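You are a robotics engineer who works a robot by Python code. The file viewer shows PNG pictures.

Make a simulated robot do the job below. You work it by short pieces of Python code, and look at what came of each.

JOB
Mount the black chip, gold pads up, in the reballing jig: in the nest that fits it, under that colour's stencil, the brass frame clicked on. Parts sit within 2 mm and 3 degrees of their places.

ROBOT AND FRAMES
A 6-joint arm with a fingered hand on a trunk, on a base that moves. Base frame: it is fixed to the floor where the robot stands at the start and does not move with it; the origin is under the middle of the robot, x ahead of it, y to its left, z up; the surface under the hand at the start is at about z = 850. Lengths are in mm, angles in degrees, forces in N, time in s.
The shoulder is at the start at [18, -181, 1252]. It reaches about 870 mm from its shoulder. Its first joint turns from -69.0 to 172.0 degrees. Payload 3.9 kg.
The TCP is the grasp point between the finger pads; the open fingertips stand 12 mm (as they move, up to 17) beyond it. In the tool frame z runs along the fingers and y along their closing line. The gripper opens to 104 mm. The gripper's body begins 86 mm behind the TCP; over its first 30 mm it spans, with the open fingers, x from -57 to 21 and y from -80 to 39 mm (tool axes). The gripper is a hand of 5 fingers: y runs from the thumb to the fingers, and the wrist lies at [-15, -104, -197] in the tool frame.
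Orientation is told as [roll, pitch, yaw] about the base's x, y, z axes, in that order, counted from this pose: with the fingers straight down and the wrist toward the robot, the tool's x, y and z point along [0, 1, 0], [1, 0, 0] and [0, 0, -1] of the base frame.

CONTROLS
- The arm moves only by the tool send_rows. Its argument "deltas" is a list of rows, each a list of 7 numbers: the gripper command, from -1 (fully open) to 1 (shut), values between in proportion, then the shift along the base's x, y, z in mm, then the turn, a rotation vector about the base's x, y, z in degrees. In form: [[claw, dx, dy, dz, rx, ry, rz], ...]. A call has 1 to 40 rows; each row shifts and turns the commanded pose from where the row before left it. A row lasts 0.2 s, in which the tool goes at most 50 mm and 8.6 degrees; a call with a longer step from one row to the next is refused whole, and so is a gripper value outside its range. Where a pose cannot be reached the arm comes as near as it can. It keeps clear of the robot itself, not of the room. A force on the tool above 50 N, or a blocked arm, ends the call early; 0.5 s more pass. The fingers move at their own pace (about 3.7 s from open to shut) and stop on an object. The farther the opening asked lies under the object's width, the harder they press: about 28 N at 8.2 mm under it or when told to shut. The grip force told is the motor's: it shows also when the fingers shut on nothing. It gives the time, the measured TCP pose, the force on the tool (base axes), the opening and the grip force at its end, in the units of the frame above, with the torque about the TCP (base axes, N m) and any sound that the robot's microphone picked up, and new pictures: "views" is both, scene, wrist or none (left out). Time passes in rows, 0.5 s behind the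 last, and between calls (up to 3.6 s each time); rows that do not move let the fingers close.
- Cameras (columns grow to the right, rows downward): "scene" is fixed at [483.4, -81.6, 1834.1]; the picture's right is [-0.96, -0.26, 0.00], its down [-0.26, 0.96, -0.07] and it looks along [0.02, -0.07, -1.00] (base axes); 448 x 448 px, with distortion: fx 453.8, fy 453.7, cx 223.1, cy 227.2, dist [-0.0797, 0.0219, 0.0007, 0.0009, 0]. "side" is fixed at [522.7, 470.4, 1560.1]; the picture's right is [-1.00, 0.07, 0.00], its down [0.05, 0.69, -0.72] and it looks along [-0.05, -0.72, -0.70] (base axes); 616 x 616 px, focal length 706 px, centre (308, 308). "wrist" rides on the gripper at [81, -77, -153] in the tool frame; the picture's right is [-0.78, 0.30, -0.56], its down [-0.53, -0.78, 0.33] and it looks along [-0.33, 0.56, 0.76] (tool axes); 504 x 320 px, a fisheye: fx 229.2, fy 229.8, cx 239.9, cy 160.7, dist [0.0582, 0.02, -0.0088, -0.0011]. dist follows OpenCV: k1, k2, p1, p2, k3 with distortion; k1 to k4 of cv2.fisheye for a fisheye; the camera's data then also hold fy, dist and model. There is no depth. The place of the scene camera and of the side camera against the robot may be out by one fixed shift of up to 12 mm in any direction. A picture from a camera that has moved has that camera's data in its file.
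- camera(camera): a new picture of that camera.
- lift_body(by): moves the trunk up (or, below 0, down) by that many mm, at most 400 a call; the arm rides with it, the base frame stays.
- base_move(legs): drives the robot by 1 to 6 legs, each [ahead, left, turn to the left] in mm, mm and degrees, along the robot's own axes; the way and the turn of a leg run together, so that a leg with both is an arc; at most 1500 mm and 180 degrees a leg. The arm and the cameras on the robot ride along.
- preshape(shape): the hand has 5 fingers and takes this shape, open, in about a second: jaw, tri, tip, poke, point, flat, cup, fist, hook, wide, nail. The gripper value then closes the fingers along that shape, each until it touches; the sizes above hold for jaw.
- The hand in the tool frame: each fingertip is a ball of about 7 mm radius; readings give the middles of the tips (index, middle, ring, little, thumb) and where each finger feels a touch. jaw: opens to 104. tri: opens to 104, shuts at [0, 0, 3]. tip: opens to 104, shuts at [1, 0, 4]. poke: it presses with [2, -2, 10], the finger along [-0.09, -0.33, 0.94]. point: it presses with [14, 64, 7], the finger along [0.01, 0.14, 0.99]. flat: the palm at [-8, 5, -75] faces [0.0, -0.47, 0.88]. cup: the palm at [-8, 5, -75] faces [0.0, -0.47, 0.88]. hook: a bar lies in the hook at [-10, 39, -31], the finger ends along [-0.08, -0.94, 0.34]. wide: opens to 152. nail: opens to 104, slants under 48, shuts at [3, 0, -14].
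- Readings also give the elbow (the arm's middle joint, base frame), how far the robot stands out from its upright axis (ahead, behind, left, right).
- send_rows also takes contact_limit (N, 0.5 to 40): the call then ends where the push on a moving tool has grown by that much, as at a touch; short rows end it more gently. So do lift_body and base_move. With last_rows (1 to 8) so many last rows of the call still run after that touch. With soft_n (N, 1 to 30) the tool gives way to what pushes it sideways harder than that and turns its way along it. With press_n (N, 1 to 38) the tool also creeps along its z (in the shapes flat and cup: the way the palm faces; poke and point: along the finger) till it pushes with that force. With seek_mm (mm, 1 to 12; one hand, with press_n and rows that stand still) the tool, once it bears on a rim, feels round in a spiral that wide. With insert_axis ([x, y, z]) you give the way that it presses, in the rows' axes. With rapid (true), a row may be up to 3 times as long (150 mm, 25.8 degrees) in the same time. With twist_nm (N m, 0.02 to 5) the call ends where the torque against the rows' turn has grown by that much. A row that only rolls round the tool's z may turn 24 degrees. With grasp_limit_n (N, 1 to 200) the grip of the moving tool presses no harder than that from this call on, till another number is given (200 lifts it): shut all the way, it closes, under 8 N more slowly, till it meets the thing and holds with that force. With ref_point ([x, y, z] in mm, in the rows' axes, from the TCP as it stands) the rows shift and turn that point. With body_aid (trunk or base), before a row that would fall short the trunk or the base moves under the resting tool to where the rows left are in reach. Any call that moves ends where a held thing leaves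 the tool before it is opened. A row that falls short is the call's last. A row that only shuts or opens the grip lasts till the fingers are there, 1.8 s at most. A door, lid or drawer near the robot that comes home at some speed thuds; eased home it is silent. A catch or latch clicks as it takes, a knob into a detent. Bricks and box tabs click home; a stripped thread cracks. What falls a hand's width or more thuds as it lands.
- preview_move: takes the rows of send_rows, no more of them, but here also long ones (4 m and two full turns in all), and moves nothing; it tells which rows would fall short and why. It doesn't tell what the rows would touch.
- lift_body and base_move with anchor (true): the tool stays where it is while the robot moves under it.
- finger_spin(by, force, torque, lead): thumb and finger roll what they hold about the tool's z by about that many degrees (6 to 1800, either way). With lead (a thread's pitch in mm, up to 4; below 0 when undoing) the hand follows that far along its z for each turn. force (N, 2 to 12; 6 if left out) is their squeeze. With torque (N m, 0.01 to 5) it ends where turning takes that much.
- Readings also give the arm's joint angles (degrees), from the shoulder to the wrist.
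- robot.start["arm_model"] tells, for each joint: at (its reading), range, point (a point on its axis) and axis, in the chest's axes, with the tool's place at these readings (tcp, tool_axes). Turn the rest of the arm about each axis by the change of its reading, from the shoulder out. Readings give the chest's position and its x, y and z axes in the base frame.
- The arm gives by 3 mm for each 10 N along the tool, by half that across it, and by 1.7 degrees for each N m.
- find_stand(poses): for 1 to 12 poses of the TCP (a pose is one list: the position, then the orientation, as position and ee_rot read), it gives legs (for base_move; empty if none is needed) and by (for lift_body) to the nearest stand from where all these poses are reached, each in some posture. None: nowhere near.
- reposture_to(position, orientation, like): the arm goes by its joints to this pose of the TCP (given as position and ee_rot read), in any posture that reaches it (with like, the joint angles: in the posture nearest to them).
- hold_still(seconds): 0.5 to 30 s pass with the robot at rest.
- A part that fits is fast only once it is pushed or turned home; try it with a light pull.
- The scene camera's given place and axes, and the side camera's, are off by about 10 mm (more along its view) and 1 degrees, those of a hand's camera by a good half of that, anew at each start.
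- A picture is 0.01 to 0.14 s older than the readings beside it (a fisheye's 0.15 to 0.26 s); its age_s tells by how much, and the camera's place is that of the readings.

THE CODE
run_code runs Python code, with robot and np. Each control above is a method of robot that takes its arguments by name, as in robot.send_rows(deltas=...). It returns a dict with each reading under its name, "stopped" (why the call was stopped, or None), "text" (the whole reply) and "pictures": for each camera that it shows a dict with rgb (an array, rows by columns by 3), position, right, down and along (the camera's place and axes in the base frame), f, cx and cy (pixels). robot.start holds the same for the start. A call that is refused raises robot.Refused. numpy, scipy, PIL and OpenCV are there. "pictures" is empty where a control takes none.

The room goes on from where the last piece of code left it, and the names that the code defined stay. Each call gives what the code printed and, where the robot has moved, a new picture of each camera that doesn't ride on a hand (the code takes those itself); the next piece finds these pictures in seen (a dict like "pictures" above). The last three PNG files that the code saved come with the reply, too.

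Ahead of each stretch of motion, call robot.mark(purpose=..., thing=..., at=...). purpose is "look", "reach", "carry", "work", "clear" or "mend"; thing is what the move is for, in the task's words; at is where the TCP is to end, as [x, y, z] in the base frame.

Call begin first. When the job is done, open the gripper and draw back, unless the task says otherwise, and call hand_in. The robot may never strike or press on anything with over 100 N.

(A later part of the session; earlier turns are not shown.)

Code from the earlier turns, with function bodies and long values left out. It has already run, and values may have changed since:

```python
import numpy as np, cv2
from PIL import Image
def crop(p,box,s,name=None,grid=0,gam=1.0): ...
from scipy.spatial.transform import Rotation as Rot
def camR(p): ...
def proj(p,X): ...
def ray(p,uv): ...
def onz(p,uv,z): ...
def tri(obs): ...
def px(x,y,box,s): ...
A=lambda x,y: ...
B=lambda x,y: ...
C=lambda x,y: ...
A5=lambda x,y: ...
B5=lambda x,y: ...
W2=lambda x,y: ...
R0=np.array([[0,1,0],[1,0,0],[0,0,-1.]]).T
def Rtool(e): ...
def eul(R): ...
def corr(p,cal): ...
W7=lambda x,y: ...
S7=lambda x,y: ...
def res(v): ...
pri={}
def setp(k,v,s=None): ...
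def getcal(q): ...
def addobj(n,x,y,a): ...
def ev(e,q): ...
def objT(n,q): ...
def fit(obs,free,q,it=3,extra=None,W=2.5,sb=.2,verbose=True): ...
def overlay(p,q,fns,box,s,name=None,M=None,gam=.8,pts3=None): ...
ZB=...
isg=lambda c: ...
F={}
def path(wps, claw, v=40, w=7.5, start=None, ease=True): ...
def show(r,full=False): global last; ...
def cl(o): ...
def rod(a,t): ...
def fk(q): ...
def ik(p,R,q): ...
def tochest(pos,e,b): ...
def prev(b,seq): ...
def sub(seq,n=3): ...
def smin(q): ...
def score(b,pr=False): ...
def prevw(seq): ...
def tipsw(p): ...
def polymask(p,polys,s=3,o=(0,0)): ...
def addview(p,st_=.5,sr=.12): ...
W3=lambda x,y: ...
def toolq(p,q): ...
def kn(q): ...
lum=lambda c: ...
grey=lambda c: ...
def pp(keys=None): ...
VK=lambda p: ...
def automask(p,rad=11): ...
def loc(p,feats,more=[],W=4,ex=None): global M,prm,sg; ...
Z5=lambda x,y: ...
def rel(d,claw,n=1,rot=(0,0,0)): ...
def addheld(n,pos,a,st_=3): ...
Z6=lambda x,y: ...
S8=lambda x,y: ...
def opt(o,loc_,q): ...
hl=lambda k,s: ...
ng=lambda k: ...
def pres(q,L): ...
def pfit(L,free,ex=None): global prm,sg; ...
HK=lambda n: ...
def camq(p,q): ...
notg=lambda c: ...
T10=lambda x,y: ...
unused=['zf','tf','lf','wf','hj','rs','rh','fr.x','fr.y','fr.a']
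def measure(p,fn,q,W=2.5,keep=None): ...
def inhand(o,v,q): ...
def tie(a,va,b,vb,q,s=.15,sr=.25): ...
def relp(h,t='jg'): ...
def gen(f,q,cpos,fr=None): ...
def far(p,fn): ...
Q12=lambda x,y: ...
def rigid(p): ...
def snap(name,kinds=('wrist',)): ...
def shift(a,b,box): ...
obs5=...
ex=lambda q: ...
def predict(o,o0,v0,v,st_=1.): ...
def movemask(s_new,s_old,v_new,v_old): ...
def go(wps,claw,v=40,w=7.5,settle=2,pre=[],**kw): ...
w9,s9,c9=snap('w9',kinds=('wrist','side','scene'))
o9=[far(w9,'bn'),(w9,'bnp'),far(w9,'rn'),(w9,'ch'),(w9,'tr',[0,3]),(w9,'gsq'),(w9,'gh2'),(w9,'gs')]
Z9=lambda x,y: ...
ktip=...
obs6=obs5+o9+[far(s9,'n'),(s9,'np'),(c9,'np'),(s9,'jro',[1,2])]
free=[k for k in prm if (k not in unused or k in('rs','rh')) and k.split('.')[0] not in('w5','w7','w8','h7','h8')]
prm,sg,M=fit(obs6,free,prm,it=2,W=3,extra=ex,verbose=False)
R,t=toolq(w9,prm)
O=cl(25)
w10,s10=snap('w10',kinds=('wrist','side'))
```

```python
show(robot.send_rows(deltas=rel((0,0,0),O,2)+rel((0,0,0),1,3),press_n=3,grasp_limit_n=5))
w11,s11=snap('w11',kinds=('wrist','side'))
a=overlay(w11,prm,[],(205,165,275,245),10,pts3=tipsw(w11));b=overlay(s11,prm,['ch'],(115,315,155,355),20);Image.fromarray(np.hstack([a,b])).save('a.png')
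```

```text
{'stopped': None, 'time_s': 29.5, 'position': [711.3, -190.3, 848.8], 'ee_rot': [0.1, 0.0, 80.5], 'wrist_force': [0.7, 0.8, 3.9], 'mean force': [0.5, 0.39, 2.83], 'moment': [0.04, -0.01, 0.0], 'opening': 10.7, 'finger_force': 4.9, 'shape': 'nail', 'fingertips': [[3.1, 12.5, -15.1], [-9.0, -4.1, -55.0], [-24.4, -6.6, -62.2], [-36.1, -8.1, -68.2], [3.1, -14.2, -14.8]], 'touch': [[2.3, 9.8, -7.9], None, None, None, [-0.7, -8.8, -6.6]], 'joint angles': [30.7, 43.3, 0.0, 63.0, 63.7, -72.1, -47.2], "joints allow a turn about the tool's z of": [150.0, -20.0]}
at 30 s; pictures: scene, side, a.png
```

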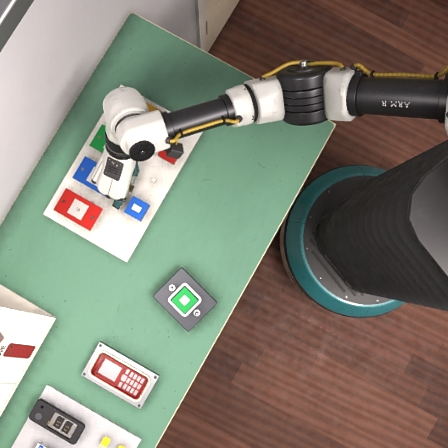

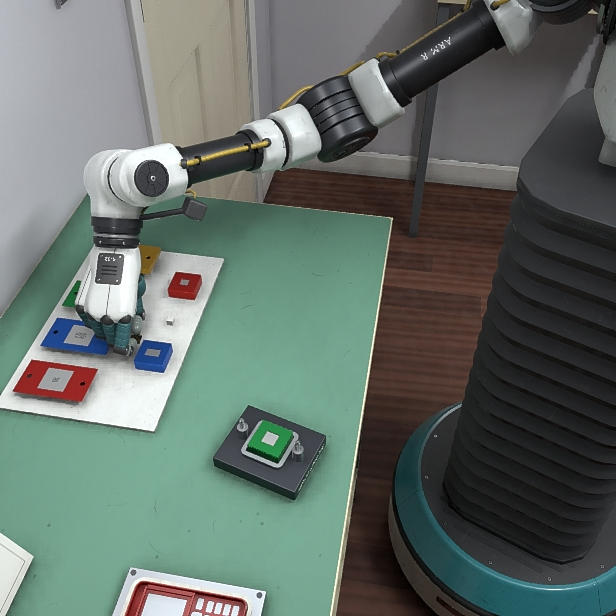

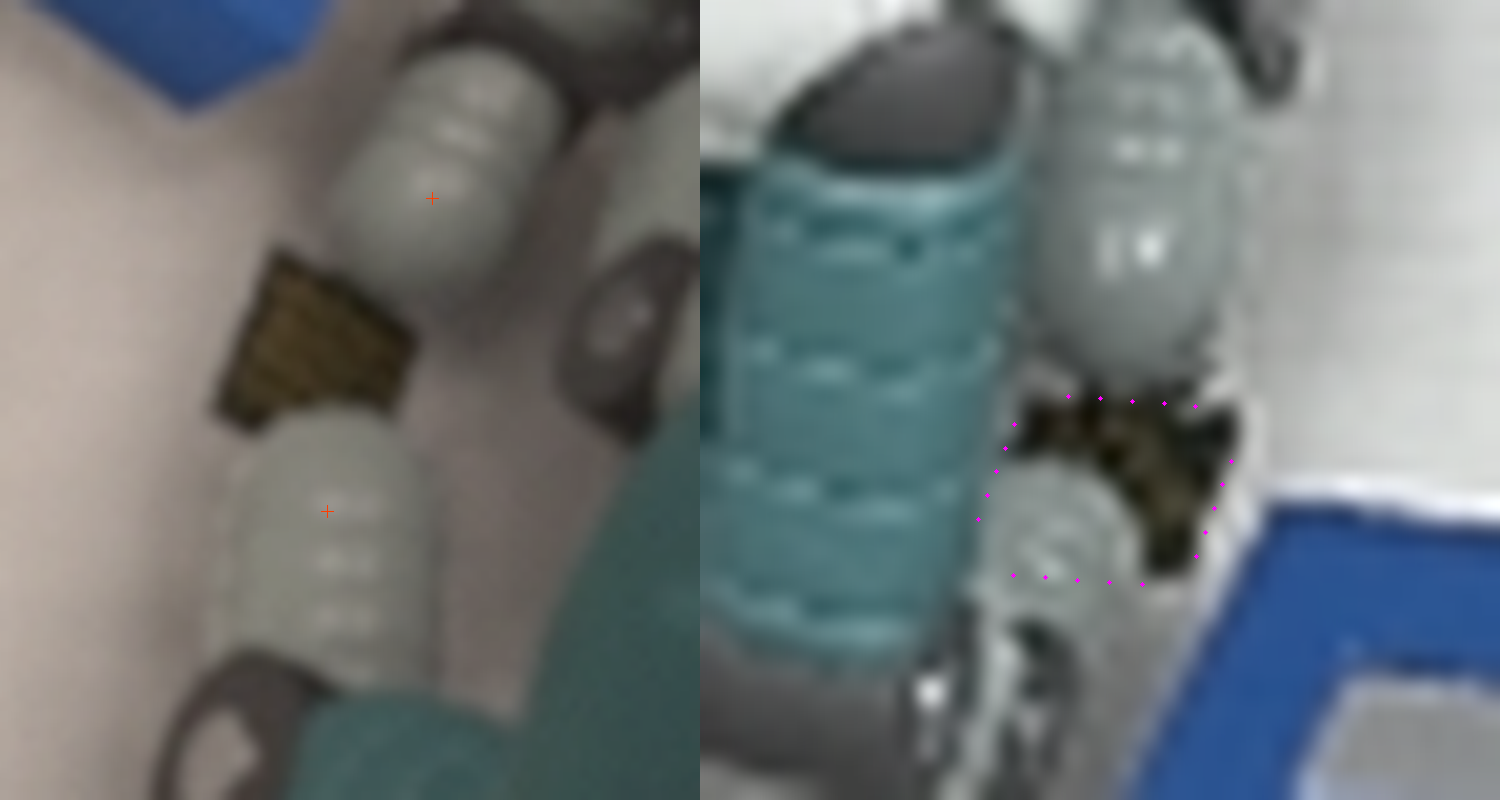

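```python
robot.mark(purpose='carry',thing='black chip',at=[530,2,879])
show(robot.send_rows(deltas=rel((0,0,4),1)+rel((0,0,24),1,3)+rel((0,0,0),1,1)))
w12,s12=snap('w12',kinds=('wrist','side'))
a=overlay(w12,prm,[],(205,165,275,245),10,pts3=tipsw(w12));b=overlay(s12,prm,[],(110,300,150,340),20);Image.fromarray(np.hstack([a,b])).save('a.png')
```

```text
{'stopped': None, 'time_s': 30.9, 'position': [709.2, -192.0, 875.7], 'ee_rot': [0.1, 0.1, 80.5], 'wrist_force': [-0.1, -0.1, -0.8], 'moment': [-0.01, 0.03, 0.01], 'opening': 10.1, 'finger_force': 5.3, 'shape': 'nail', 'fingertips': [[2.8, 12.4, -12.4], [-9.1, -3.1, -57.3], [-24.6, -5.9, -63.1], [-37.1, -6.1, -68.3], [3.1, -14.2, -14.8]], 'touch': [[-0.7, 5.7, -8.1], None, None, None, [-0.9, -9.5, -6.3]], 'joint angles': [30.4, 45.2, 0.0, 67.3, 64.4, -74.5, -43.7], "joints allow a turn about the tool's z of": [160.0, -20.0]}
at 31 s; pictures: scene, side, a.png
```

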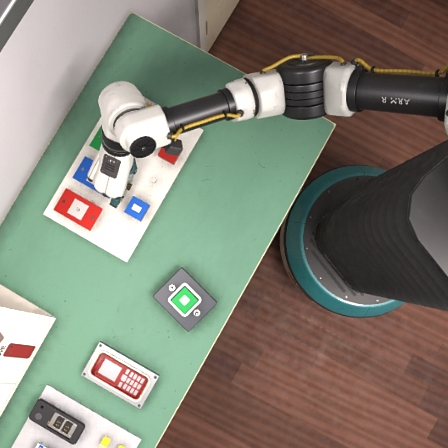

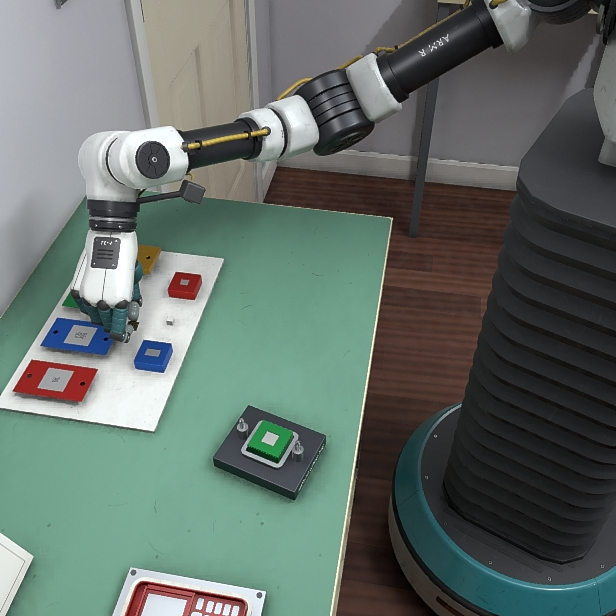

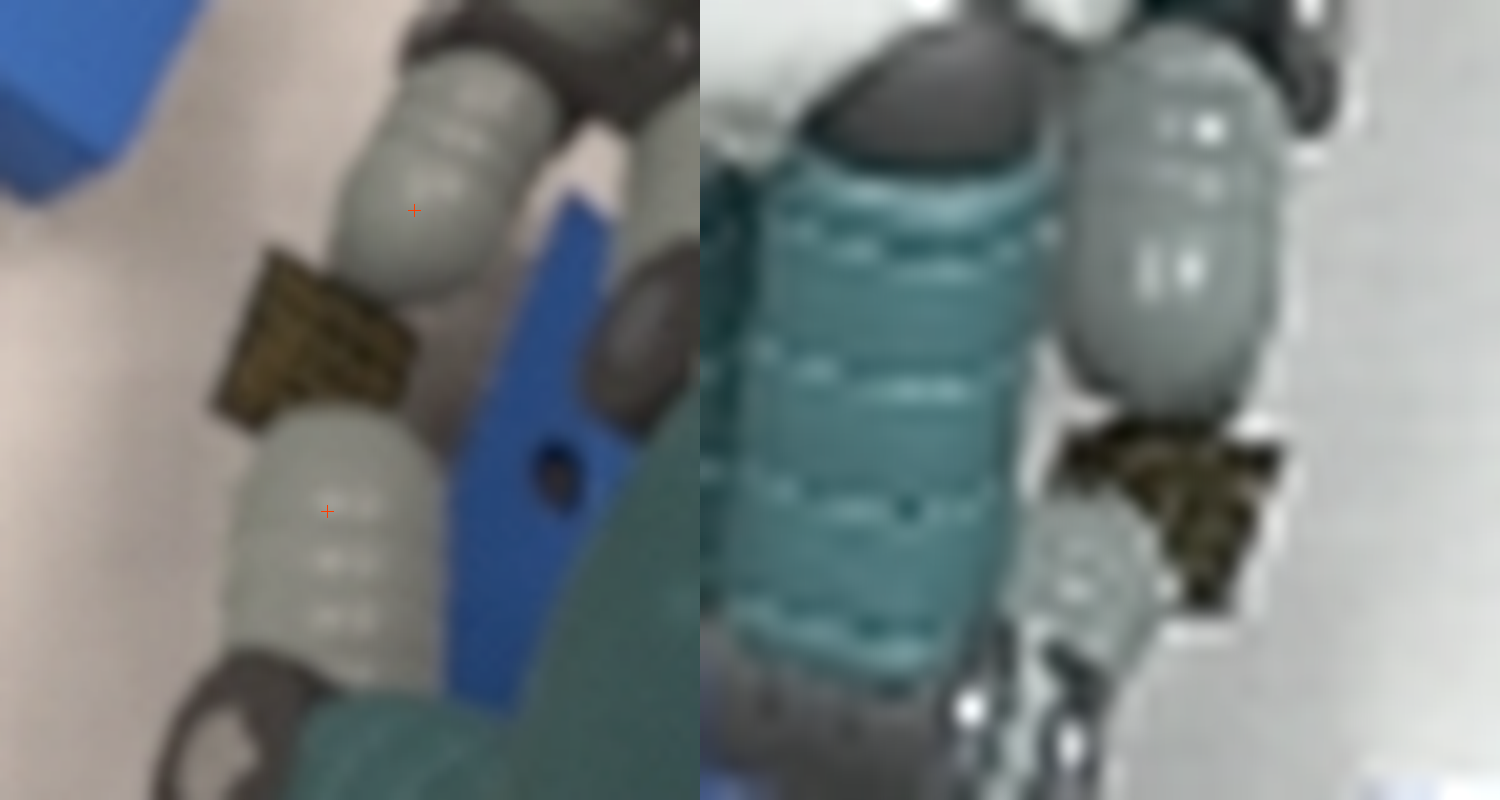

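```python
chipmask=[[(290,420),(390,420),(450,500),(450,800),(200,800),(235,520)],[(350,240),(400,60),(560,60),(500,260),(420,290),(370,275)]]
def cmask(p):
    m=np.zeros((320,504),np.uint8)
    for pl in chipmask: cv2.fillPoly(m,[(np.array(pl)/10+(205,165)-.5).round().astype(np.int32)],1)
    mm=w9['mask'].copy(); mm[185:212,222:252]=0; p['mask']=mm|(cv2.dilate(m,np.ones((5,5)))>0)
cmask(w11);cmask(w12)
dark=lambda c:c.mean(1)<85
def chipF(n): F[n]=dict(o=n,t='r',l='cl',w='cw',z=0,zb=ng('hc'),n=9,e=.75,ci=dark)
addheld('k11',(706.7,-192.2,857.4),-9.6,.3); setp('k11.z',prm['zt']+prm['hc'],.1); chipF('k11')
loc(w11,[far(w11,'bn'),'bnp','k11',('tr',[0,1,3]),'gsq','gh2'],HK('k11'),W=3); print(inhand('k11',w11,prm)[1])
predict('k12','k11',w11,w12,3); chipF('k12')
V20=lambda x,y:px(x-700,y,(110,300),20)
kp=[(s12,'k12',(hl('cl',-1),hl('cw',-1),0),V20(1293,445)),(s12,'k12',(hl('cl',1),hl('cw',-1),0),V20(1066,428)),(s12,'k12',(hl('cl',-1),hl('cw',1),ng('hc')),V20(1233,617))]
loc(w12,[far(w12,'bn'),'bnp','k12',('tr',[0,1,3]),'gsq','gh2'],HK('k12'),W=3,ex=lambda q:np.r_[tie('k12',w12,'k11',w11,q,.4,2.5),pres(q,kp)*.6]); print(inhand('k12',w12,prm)[1],pres(prm,kp)*.35)
overlay(w12,prm,['k12'],(215,180,260,220),20,'c.png',M)
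def aim(o,v,pos,a,level=False):
    Rh,th=inhand(o,v,prm)
    if level: R=Rot.from_euler('z',a,degrees=True).as_matrix()@Rh.T
    else:
        Rz=R0@Rh; R=Rtool((0,0,a-np.degrees(np.arctan2(Rz[1,0],Rz[0,0]))))
    return np.array(pos)-R@th,eul(R)
tp,te=aim('k12',w12,(prm['n.x'],prm['n.y'],prm['zn']+2+7),-28.5); print(tp,te)
go([((680,-160,908),(0,0,76)),((560,-45,918),(0,0,te[2]+2)),((tp[0]+3,tp[1]-5,908),te),(tp,te)],1,v=30)
w13,s13=snap('w13',kinds=('wrist','side'))
overlay(w13,prm,['jt','jro','p1','p2','n','np'],(150,130,290,280),7,'a.png');overlay(s13,prm,['p2','n','np'],(245,405,315,485),12,'b.png');
```

```text
w11/bn:n12,0.18,b-0.03 w11/bnp:n16,0.07,b0.10 w11/k11:n17,0.13,b0.07 w11/tr:n19,0.06,b0.37 w11/gsq:n16,0.07,b0.06 w11/gh2:n12,0.14,b-0.06
tool [ 709.85 -191.9   849.26] [ 0.13  0.05 80.48] read [ 710.48 -190.76  848.85] [ 0.09 -0.03 80.51]
w11.dx=-0.62(0.07) w11.dy=-1.14(0.06) w11.dz=0.41(0.10) w11.ra=-0.07(0.05) w11.rb=0.05(0.09) w11.rc=-0.04(0.03) k11.x=706.10(0.11) k11.y=-192.58(0.15) k11.z=857.47(0.10) k11.a=-10.21(1.03) k11.rx=0.01(0.30) k11.ry=0.00(0.30)
[ 3.61 -1.3  -8.2 ]
w12/bn:n16,0.13,b0.02 w12/bnp:n16,0.07,b0.05 w12/k12:n19,0.25,b0.10 w12/tr:n20,0.06,b0.36 w12/gsq:n19,0.08,b0.07 w12/gh2:n12,0.18,b0.14
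tool [ 709.97 -191.34  876.16] [ 0.19  0.19 80.52] read [ 709.42 -192.35  875.01] [ 0.09  0.08 80.55]
w12.dx=0.55(0.07) w12.dy=1.00(0.07) w12.dz=1.15(0.12) w12.ra=-0.09(0.06) w12.rb=0.12(0.09) w12.rc=-0.03(0.04) k12.x=706.24(0.18) k12.y=-191.97(0.16) k12.z=884.25(0.29) k12.a=-11.01(0.80) k12.rx=-0.86(1.44) k12.ry=-0.12(1.37)
[ 3.61 -1.26 -8.08] [-0.51 -0.34  0.11 -0.51 -0.51  0.13]
[531.32   2.48 886.21] [ 0.    0.   63.04]
{'stopped': None, 'time_s': 33.8, 'position': [531.7, 1.8, 885.6], 'ee_rot': [-0.2, -0.2, 63.0], 'wrist_force': [0.2, 0.5, 0.0], 'mean force': [-0.11, 0.07, -0.56], 'moment': [0.0, -0.02, -0.01], 'opening': 10.1, 'finger_force': 5.1, 'shape': 'nail', 'fingertips': [[2.8, 12.4, -12.4], [-9.1, -3.1, -57.3], [-24.6, -5.9, -63.1], [-37.1, -6.1, -68.3], [3.1, -14.2, -14.8]], 'touch': [[-0.4, 6.0, -7.8], None, None, None, [-1.2, -9.1, -8.0]], 'joint angles': [26.8, 7.7, 0.0, 94.1, 12.8, -82.4, -7.5], "joints allow a turn about the tool's z of": [140.0, -100.0]}
at 34 s; pictures: scene, side, c.png, a.png, b.png
```

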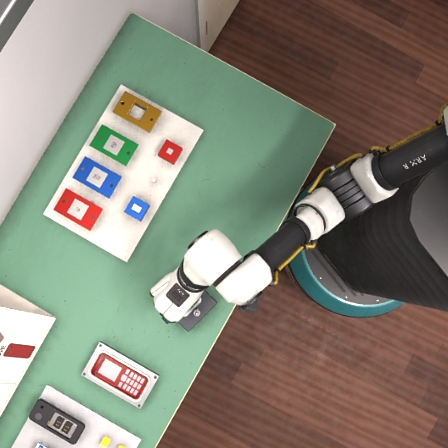

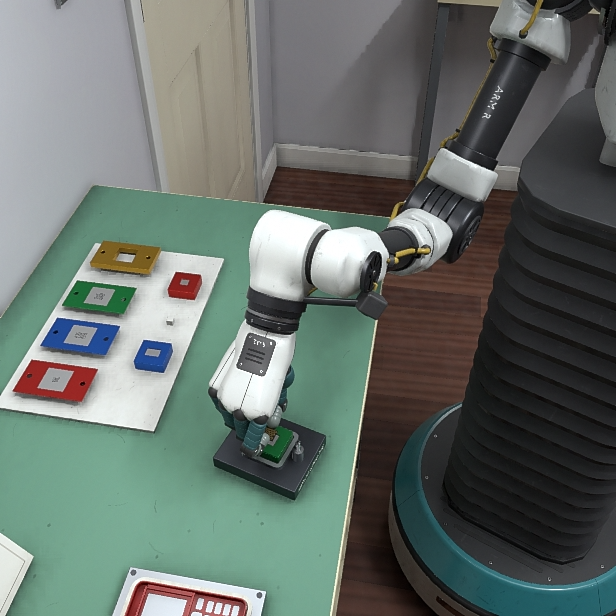

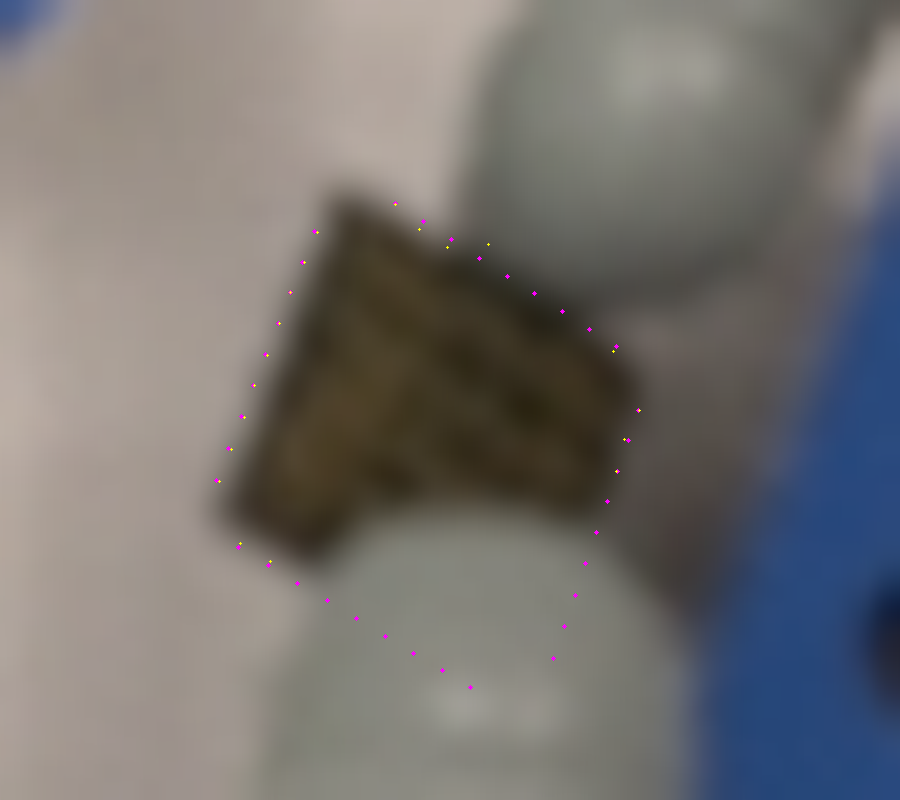

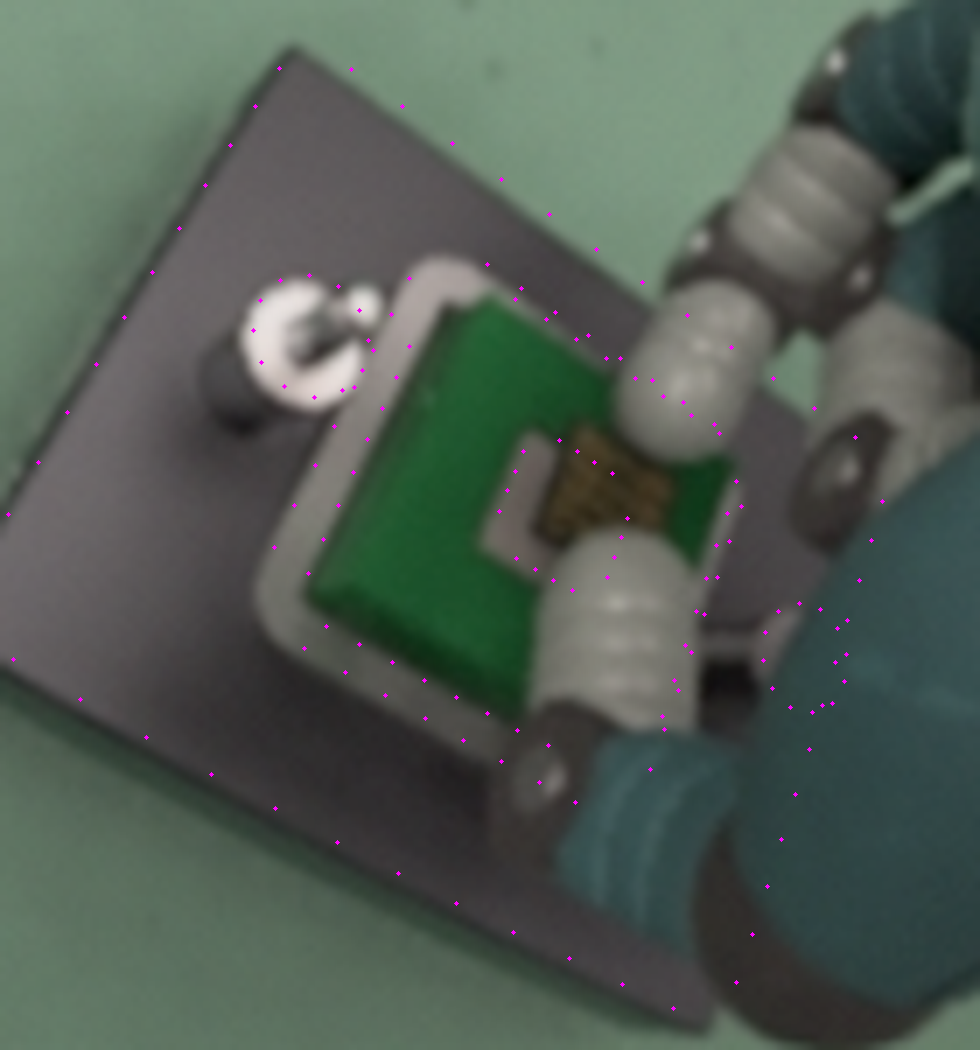

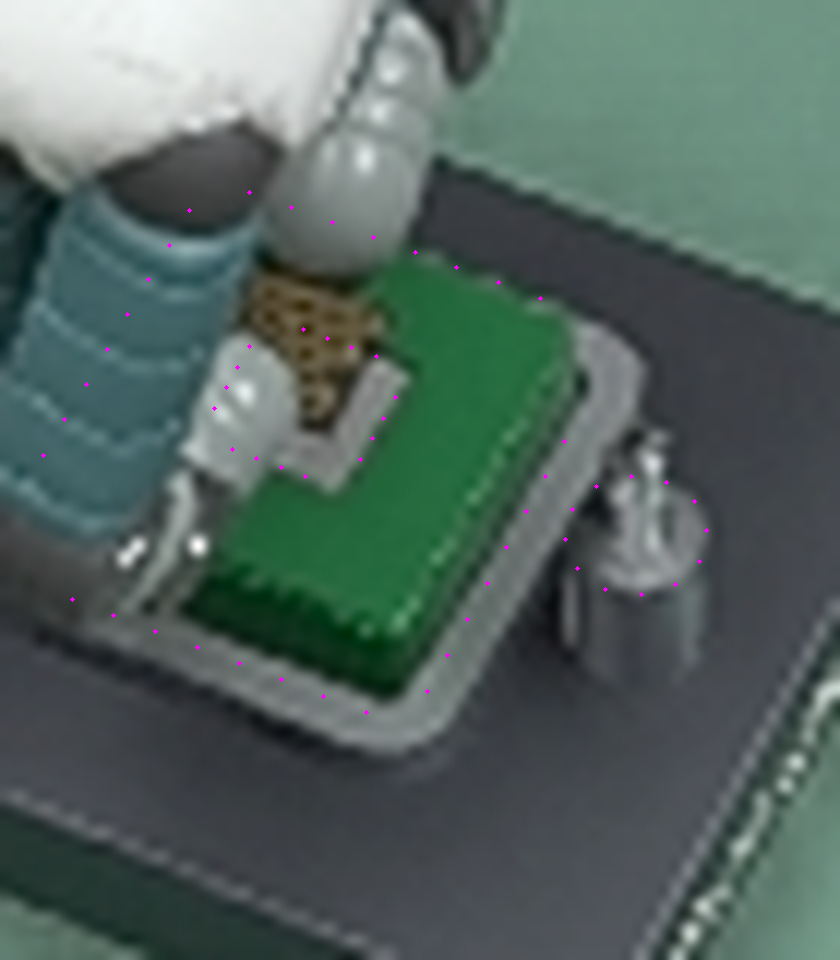

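```python
def addchipmask(p,o,d=5):
    c=camq(p,prm); cs=np.array([opt(o,(hl('cl',a),hl('cw',b),z),prm) for a in(-1,1) for b in(-1,1) for z in(0,-2)])
    m=np.zeros(p['rgb'].shape[:2],np.uint8); cv2.fillConvexPoly(m,cv2.convexHull(proj(c,cs).round().astype(np.int32)),1)
    p['mask']=p.get('mask',False)|(cv2.dilate(m,np.ones((d,d)))>0)
cmask(w13); predict('k13','k12',w12,w13,3); chipF('k13'); addchipmask(w13,'k13')
F['np2']=dict(F['np'],n=9,e=.72); F['n2']=dict(F['n'],n=20,e=.88)
print('chip shift in wrist',shift(w12,w13,(229,193,243,204)))
F['p2']['ci']=lambda c:c.mean(1)>170; F['p2']['co']=lambda c:c.mean(1)<120
F['jro']['co']=lambda c:notg(c)&(c.mean(1)<125)
for k in('n.x','n.y','n.a','zn'): pri[k]=(prm[k],5)
o13=[far(w13,'n2'),'np2',('jro',[2,3]),'p2',('jt',[1]),far(s9,'n2'),(s9,'np2'),(c9,'np')]
loc(w13,o13,HK('k13')+['n.x','n.y','n.a','zn'],ex=lambda q:tie('k13',w13,'k12',w12,q,.05,.1)); relp('k13','n')
overlay(w13,prm,['n2','np2','k13'],(190,165,265,240),14,'a.png',M);overlay(s13,prm,['np2','k13'],(255,418,290,453),24,'b.png');overlay(s9,prm,['n2','np2'],(240,412,300,470),16,'c.png',M);
```

```text
chip shift in wrist [ 41.68 -46.36]
w13/n2:n16,0.27,b0.56 w13/np2:n13,0.09,b0.11 w13/jro:n9,0.25,b0.11 w13/p2:n9,0.12,b0.22 w13/jt:n6,0.07,b-0.10 w9_side/n2:n40,0.35,b0.12 w9_side/np2:n36,0.19,b-0.11 w9_scene/np:n16,0.12,b-0.28
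tool [531.79   2.46 887.57] [-0.28 -0.18 62.95] read [531.69   2.02 885.78] [-0.22 -0.19 63.04]
w13.dx=0.09(0.24) w13.dy=0.45(0.14) w13.dz=1.79(0.46) w13.ra=-0.04(0.17) w13.rb=-0.06(0.18) w13.rc=-0.09(0.16) k13.x=527.96(0.24) k13.y=2.98(0.14) k13.z=895.62(0.46) k13.a=-28.59(0.19) k13.rx=-0.47(0.20) k13.ry=-0.58(0.21) n.x=527.41(0.06) n.y=3.12(0.09) n.a=-28.84(0.29) zn=885.41(0.15)
held-target [np.float64(0.54), np.float64(-0.15), np.float64(0.24)] z 895.62 tilt -0.47 -0.58
at 34 s; pictures: a.png, b.png, c.png
```

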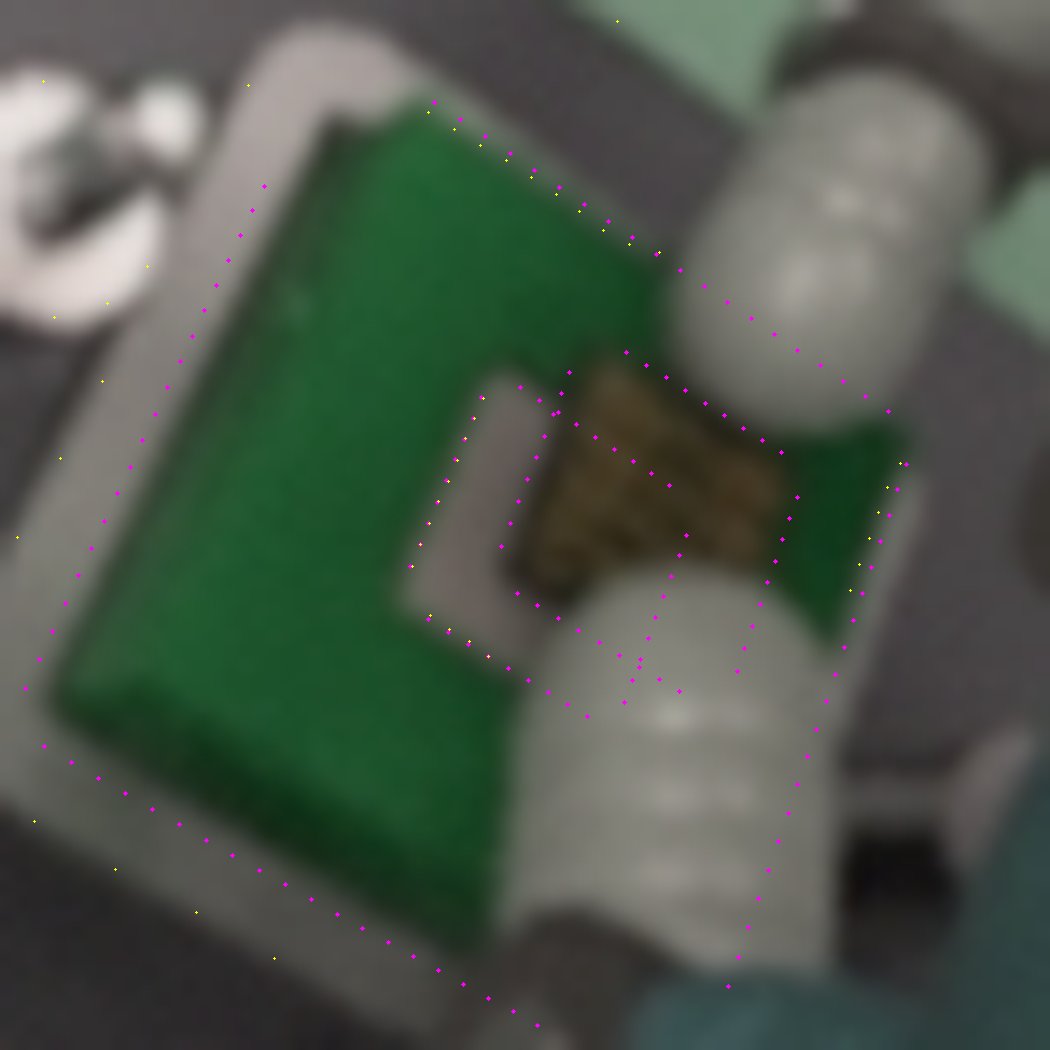

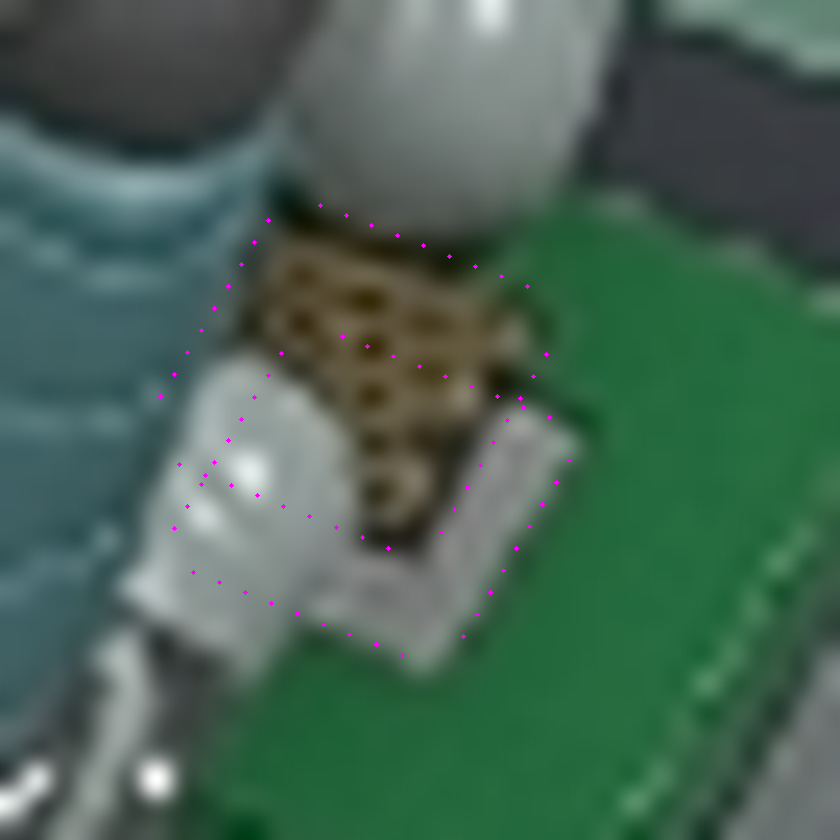

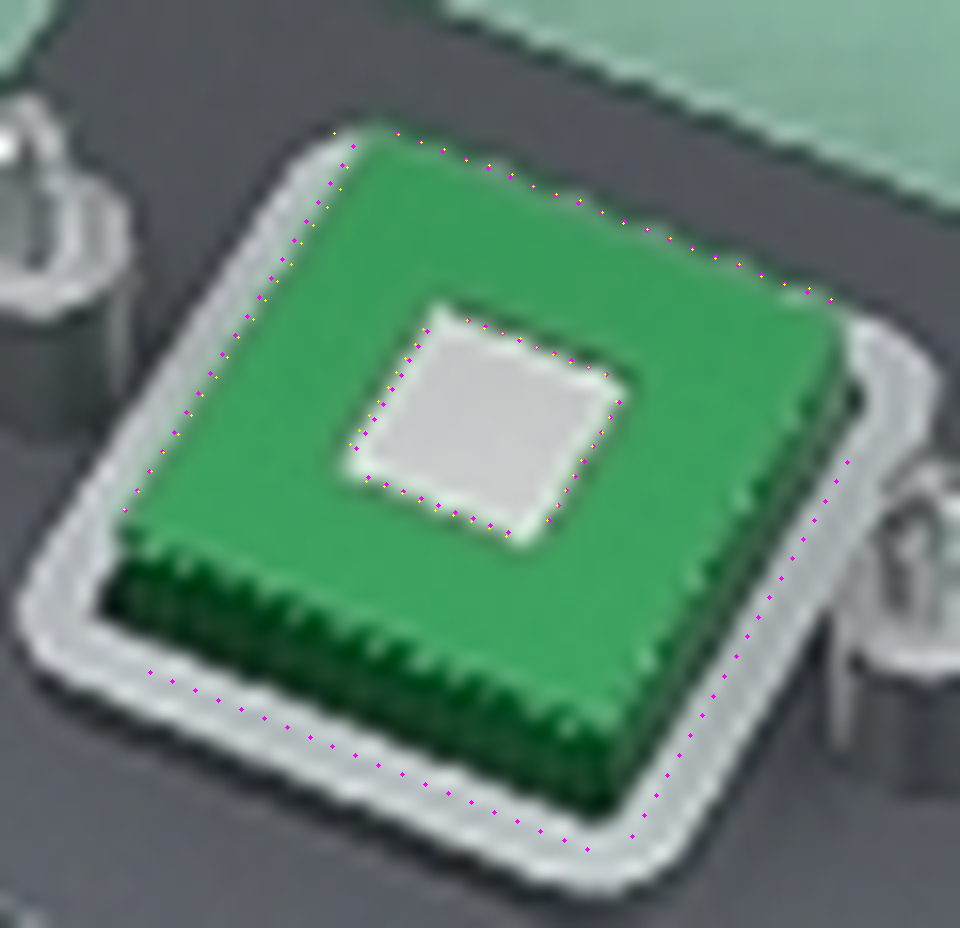

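```python
polymask(s13,[[(0,0),(620,0),(550,200),(480,240),(270,190),(220,350),(300,370),(355,480),(330,590),(240,700),(0,840)]],24,(255,418))
s13['mask']=cv2.erode(s13['mask'].astype(np.uint8),np.ones((5,5)))>0
F['k13s']=dict(F['k13'],W=1.3,co=lambda c:grey(c)&(c.mean(1)>85))
loc(w13,o13[:5]+[(s13,'k13s',[1,2])],HK('k13'),ex=lambda q:tie('k13',w13,'k12',w12,q,.05,.1)); relp('k13','n')
d=np.array([prm['n.x']-prm['k13.x'],prm['n.y']-prm['k13.y'],prm['zn']+2+2-prm['k13.z']]); print(d)
show(robot.send_rows(deltas=rel(d,1,2,(.3,.2,-.2))+rel((0,0,0),1,2)))
def chipview(n,vprev,sprev):
    w,s=snap('w%d'%n,kinds=('wrist','side')); k='k%d'%n
    cmask(w); predict(k,'k12',w12,w,3); chipF(k); addchipmask(w,k,3)
    loc(w,[far(w,'n2'),('jro',[2,3]),'p2',('jt',[1])],HK(k),ex=lambda q:tie(k,w,'k12',w12,q,.05,.1)); relp(k,'n')
    a=overlay(w,prm,['np2',k],(212,180,254,222),20,gam=.65);b=overlay(s,prm,['np2',k],(255,420,290,455),24);Image.fromarray(np.hstack([a,b])).save('a.png')
    return w,s
w14,s14=chipview(14,w13,s13)
```

```text
w13/n2:n16,0.28,b0.56 w13/np2:n13,0.09,b0.12 w13/jro:n9,0.24,b0.12 w13/p2:n9,0.12,b0.23 w13/jt:n6,0.07,b-0.12 w13_side/k13s:n6,0.16,b0.12
tool [531.8    2.48 887.58] [-0.25 -0.18 62.97] read [531.69   2.02 885.78] [-0.22 -0.19 63.04]
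w13.dx=0.11(0.23) w13.dy=0.46(0.11) w13.dz=1.80(0.44) w13.ra=-0.02(0.17) w13.rb=-0.03(0.18) w13.rc=-0.07(0.15) k13.x=527.98(0.23) k13.y=2.98(0.13) k13.z=895.64(0.44) k13.a=-28.56(0.18) k13.rx=-0.47(0.20) k13.ry=-0.55(0.20)
held-target [np.float64(0.56), np.float64(-0.14), np.float64(0.27)] z 895.64 tilt -0.47 -0.55
[-0.56  0.14 -6.22]
{'stopped': None, 'time_s': 34.7, 'position': [532.0, 2.3, 880.5], 'ee_rot': [-0.1, -0.2, 63.0], 'wrist_force': [0.2, -0.1, 0.6], 'mean force': [0.35, 0.03, 0.05], 'moment': [-0.02, -0.03, 0.01], 'opening': 10.1, 'finger_force': 5.0, 'shape': 'nail', 'fingertips': [[2.8, 12.4, -12.4], [-9.1, -3.1, -57.3], [-24.6, -5.9, -63.1], [-37.1, -6.1, -68.3], [3.1, -14.2, -14.8]], 'touch': [[-1.1, 6.0, -7.7], None, None, None, [-0.7, -9.3, -6.5]], 'joint angles': [26.4, 7.7, 0.0, 93.6, 12.8, -81.5, -7.6], "joints allow a turn about the tool's z of": [140.0, -100.0]}
w14/n2:n12,0.59,b0.02 w14/jro:n9,0.24,b0.06 w14/p2:n8,0.17,b0.24 w14/jt:n6,0.09,b0.14
tool [530.97   2.2  882.07] [-0.42 -0.08 62.9 ] read [531.36   2.39 880.78] [-0.06 -0.15 63.03]
w14.dx=-0.39(0.27) w14.dy=-0.19(0.15) w14.dz=1.29(0.48) w14.ra=-0.23(0.23) w14.rb=-0.28(0.26) w14.rc=-0.13(0.18) k14.x=527.13(0.27) k14.y=2.74(0.16) k14.z=890.12(0.48) k14.a=-28.64(0.20) k14.rx=-0.57(0.25) k14.ry=-0.72(0.28)
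held-target [np.float64(-0.29), np.float64(-0.39), np.float64(0.2)] z 890.12 tilt -0.57 -0.72
at 35 s; pictures: scene, side, a.png
```

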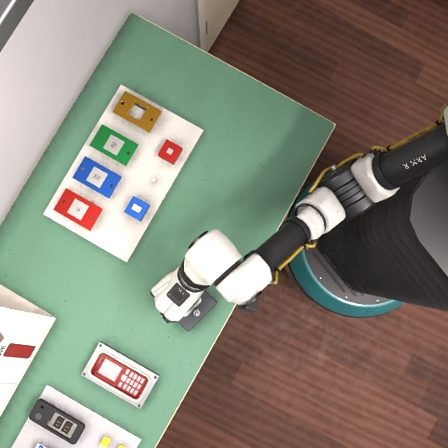

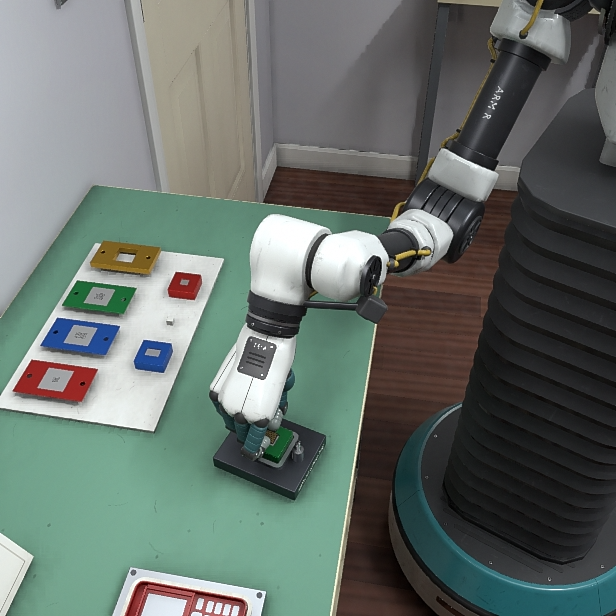

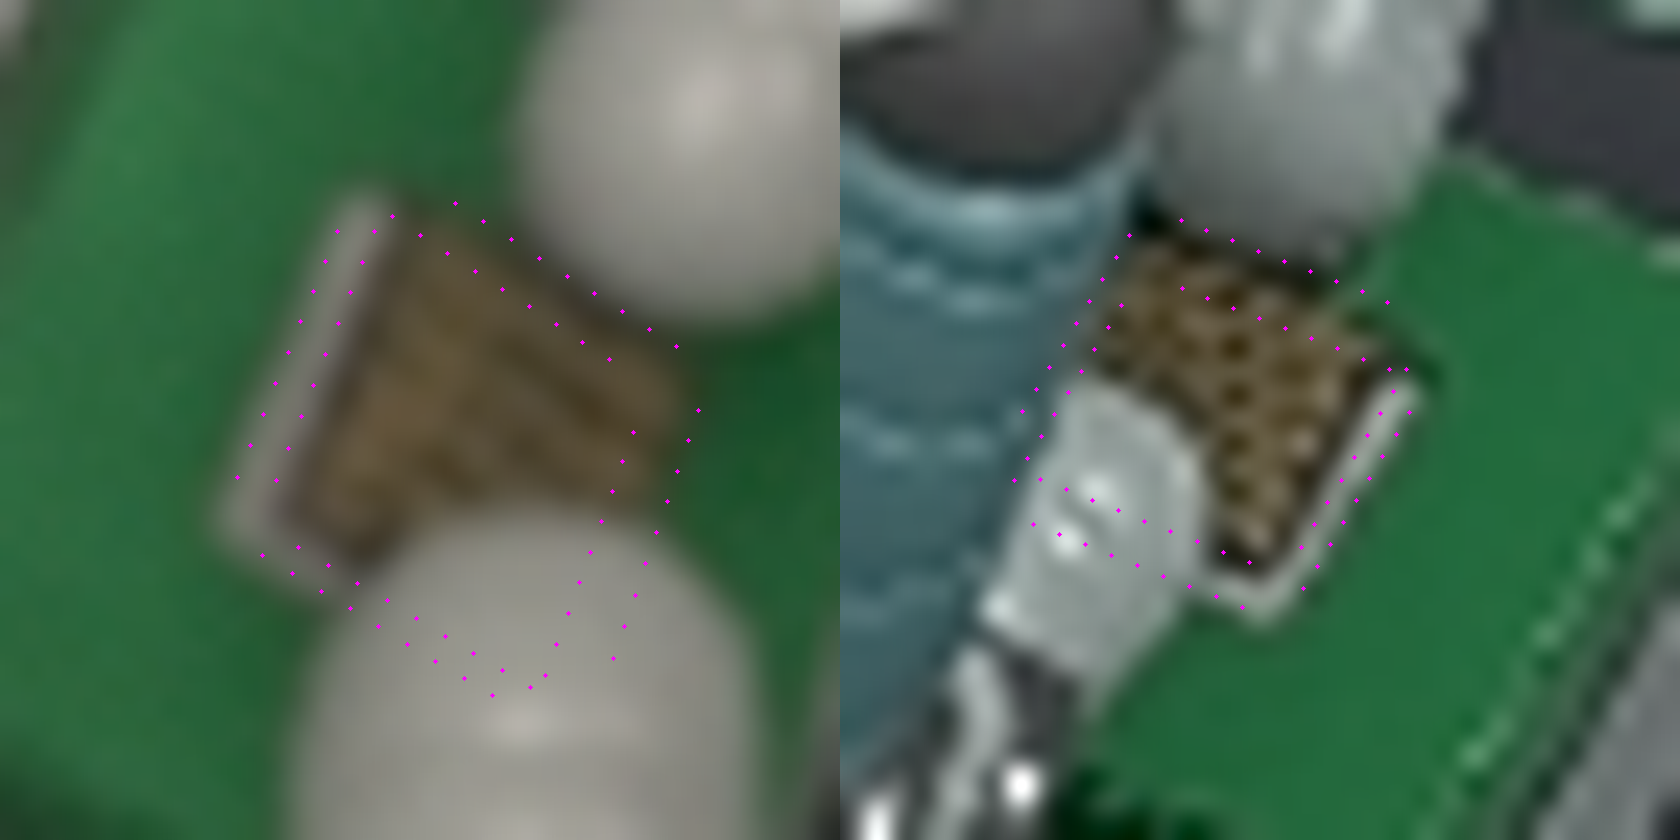

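```python
show(robot.send_rows(deltas=rel((0,.25,-1.5),1)+rel((0,0,-2.0),1,2)+rel((0,0,0),1,2),contact_limit=2.5))
w15,s15=chipview(15,w14,s14)
```

```text
{'stopped': "stopped in row 4: the force on the tool changed by as much as was asked; the commanded pose now lies on the row's line, as far along as the tool got", 'time_s': 36.1, 'position': [532.0, 3.2, 879.2], 'ee_rot': [-0.1, -0.2, 63.0], 'wrist_force': [-0.7, -0.3, 0.7], 'moment': [-0.01, 0.0, -0.01], 'opening': 10.1, 'finger_force': 4.6, 'shape': 'nail', 'fingertips': [[2.7, 12.2, -14.3], [-9.1, -3.1, -57.3], [-24.6, -5.9, -63.1], [-37.1, -6.1, -68.3], [3.1, -14.2, -14.8]], 'touch': [[0.1, 7.4, -8.9], None, None, None, [-0.8, -8.7, -6.4]], 'joint angles': [26.4, 7.6, 0.0, 93.3, 12.9, -81.1, -7.7], "joints allow a turn about the tool's z of": [140.0, -90.0], 'stopped in row 4': "the force on the tool changed by as much as was asked; the commanded pose now lies on the row's line, as far along as the tool got"}
w15/n2:n13,0.33,b-0.17 w15/jro:n9,0.13,b0.03 w15/p2:n8,0.09,b0.26 w15/jt:n6,0.06,b0.11
tool [531.84   3.11 880.06] [-0.22 -0.19 63.01] read [531.92   3.01 879.66] [-0.11 -0.23 63.02]
w15.dx=-0.07(0.22) w15.dy=0.10(0.12) w15.dz=0.40(0.37) w15.ra=-0.08(0.18) w15.rb=-0.08(0.19) w15.rc=-0.02(0.16) k15.x=528.02(0.22) k15.y=3.62(0.13) k15.z=888.12(0.38) k15.a=-28.53(0.19) k15.rx=-0.46(0.20) k15.ry=-0.51(0.21)
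held-target [np.float64(0.6), np.float64(0.49), np.float64(0.3)] z 888.12 tilt -0.46 -0.51
at 36 s; pictures: scene, side, a.png
```

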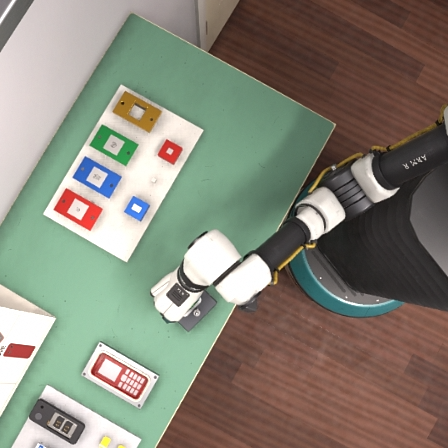

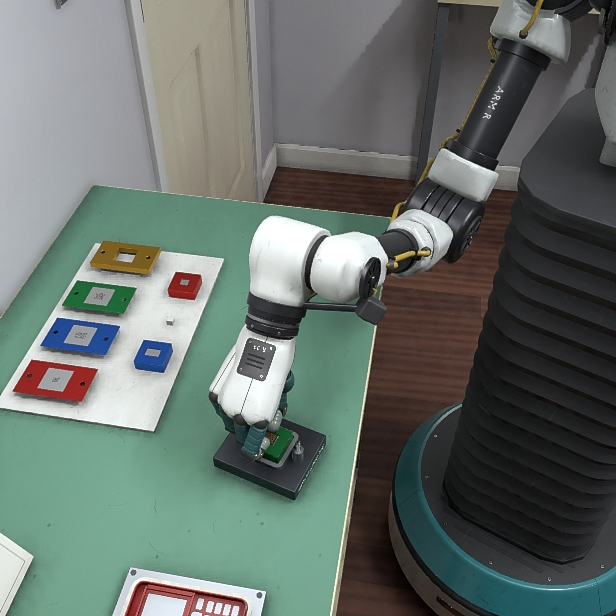

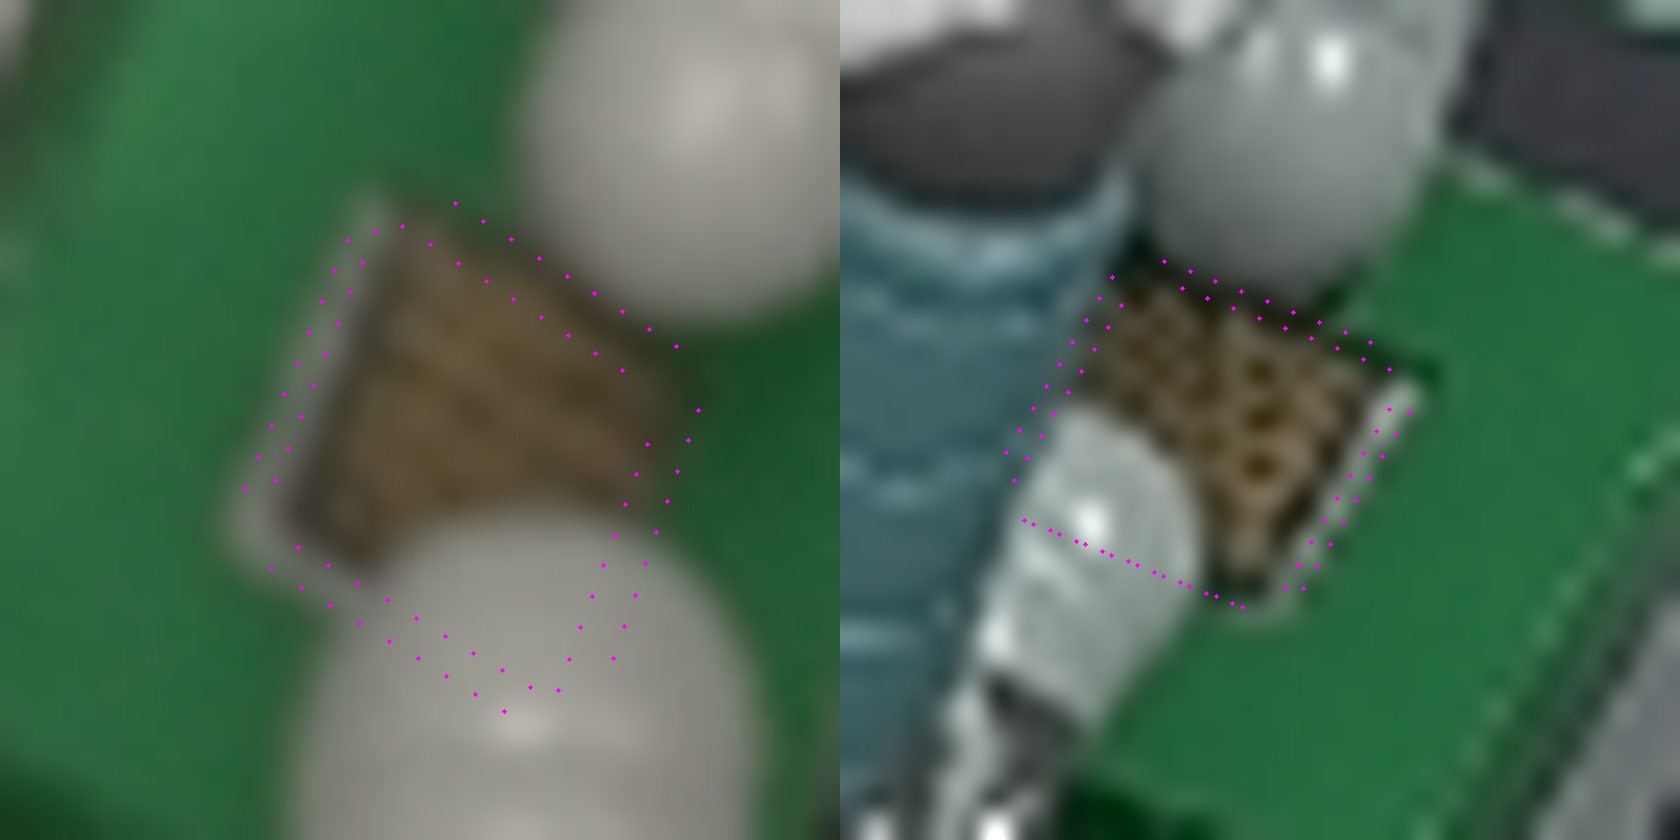

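```python
show(robot.send_rows(deltas=rel((-.6,-.45,0),1)+rel((0,0,0),1,2)))
w16,s16=chipview(16,w15,s15); print(shift(w15,w16,(150,135,222,240)),shift(s15,s16,(240,395,272,432)))
```

```text
{'stopped': None, 'time_s': 36.7, 'position': [531.5, 2.9, 879.1], 'ee_rot': [-0.1, -0.2, 63.0], 'wrist_force': [-0.5, 0.5, 1.1], 'mean force': [0.36, 0.27, 1.75], 'moment': [0.05, 0.0, 0.0], 'opening': 10.1, 'finger_force': 4.7, 'shape': 'nail', 'fingertips': [[2.7, 12.2, -14.3], [-9.1, -3.1, -57.3], [-24.6, -5.9, -63.1], [-37.1, -6.1, -68.3], [3.1, -14.2, -14.8]], 'touch': [[0.2, 8.1, -7.7], None, None, None, [-1.4, -8.5, -6.7]], 'joint angles': [26.3, 7.6, 0.0, 93.4, 12.8, -81.1, -7.7], "joints allow a turn about the tool's z of": [140.0, -90.0]}
w16/n2:n13,0.43,b0.07 w16/jro:n9,0.07,b0.08 w16/p2:n9,0.14,b0.24 w16/jt:n6,0.06,b0.11
tool [531.59   2.85 879.86] [-0.16 -0.29 63.16] read [531.24   2.69 878.63] [-0.08 -0.24 63.01]
w16.dx=0.35(0.23) w16.dy=0.16(0.13) w16.dz=1.22(0.41) w16.ra=0.01(0.17) w16.rb=-0.10(0.19) w16.rc=0.15(0.17) k16.x=527.76(0.23) k16.y=3.33(0.14) k16.z=887.92(0.42) k16.a=-28.38(0.20) k16.rx=-0.36(0.20) k16.ry=-0.46(0.21)
held-target [np.float64(0.35), np.float64(0.21), np.float64(0.45)] z 887.92 tilt -0.36 -0.46
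[ 0.4  -0.49] [ 0.48 -0.28]
at 37 s; pictures: scene, side, a.png
```

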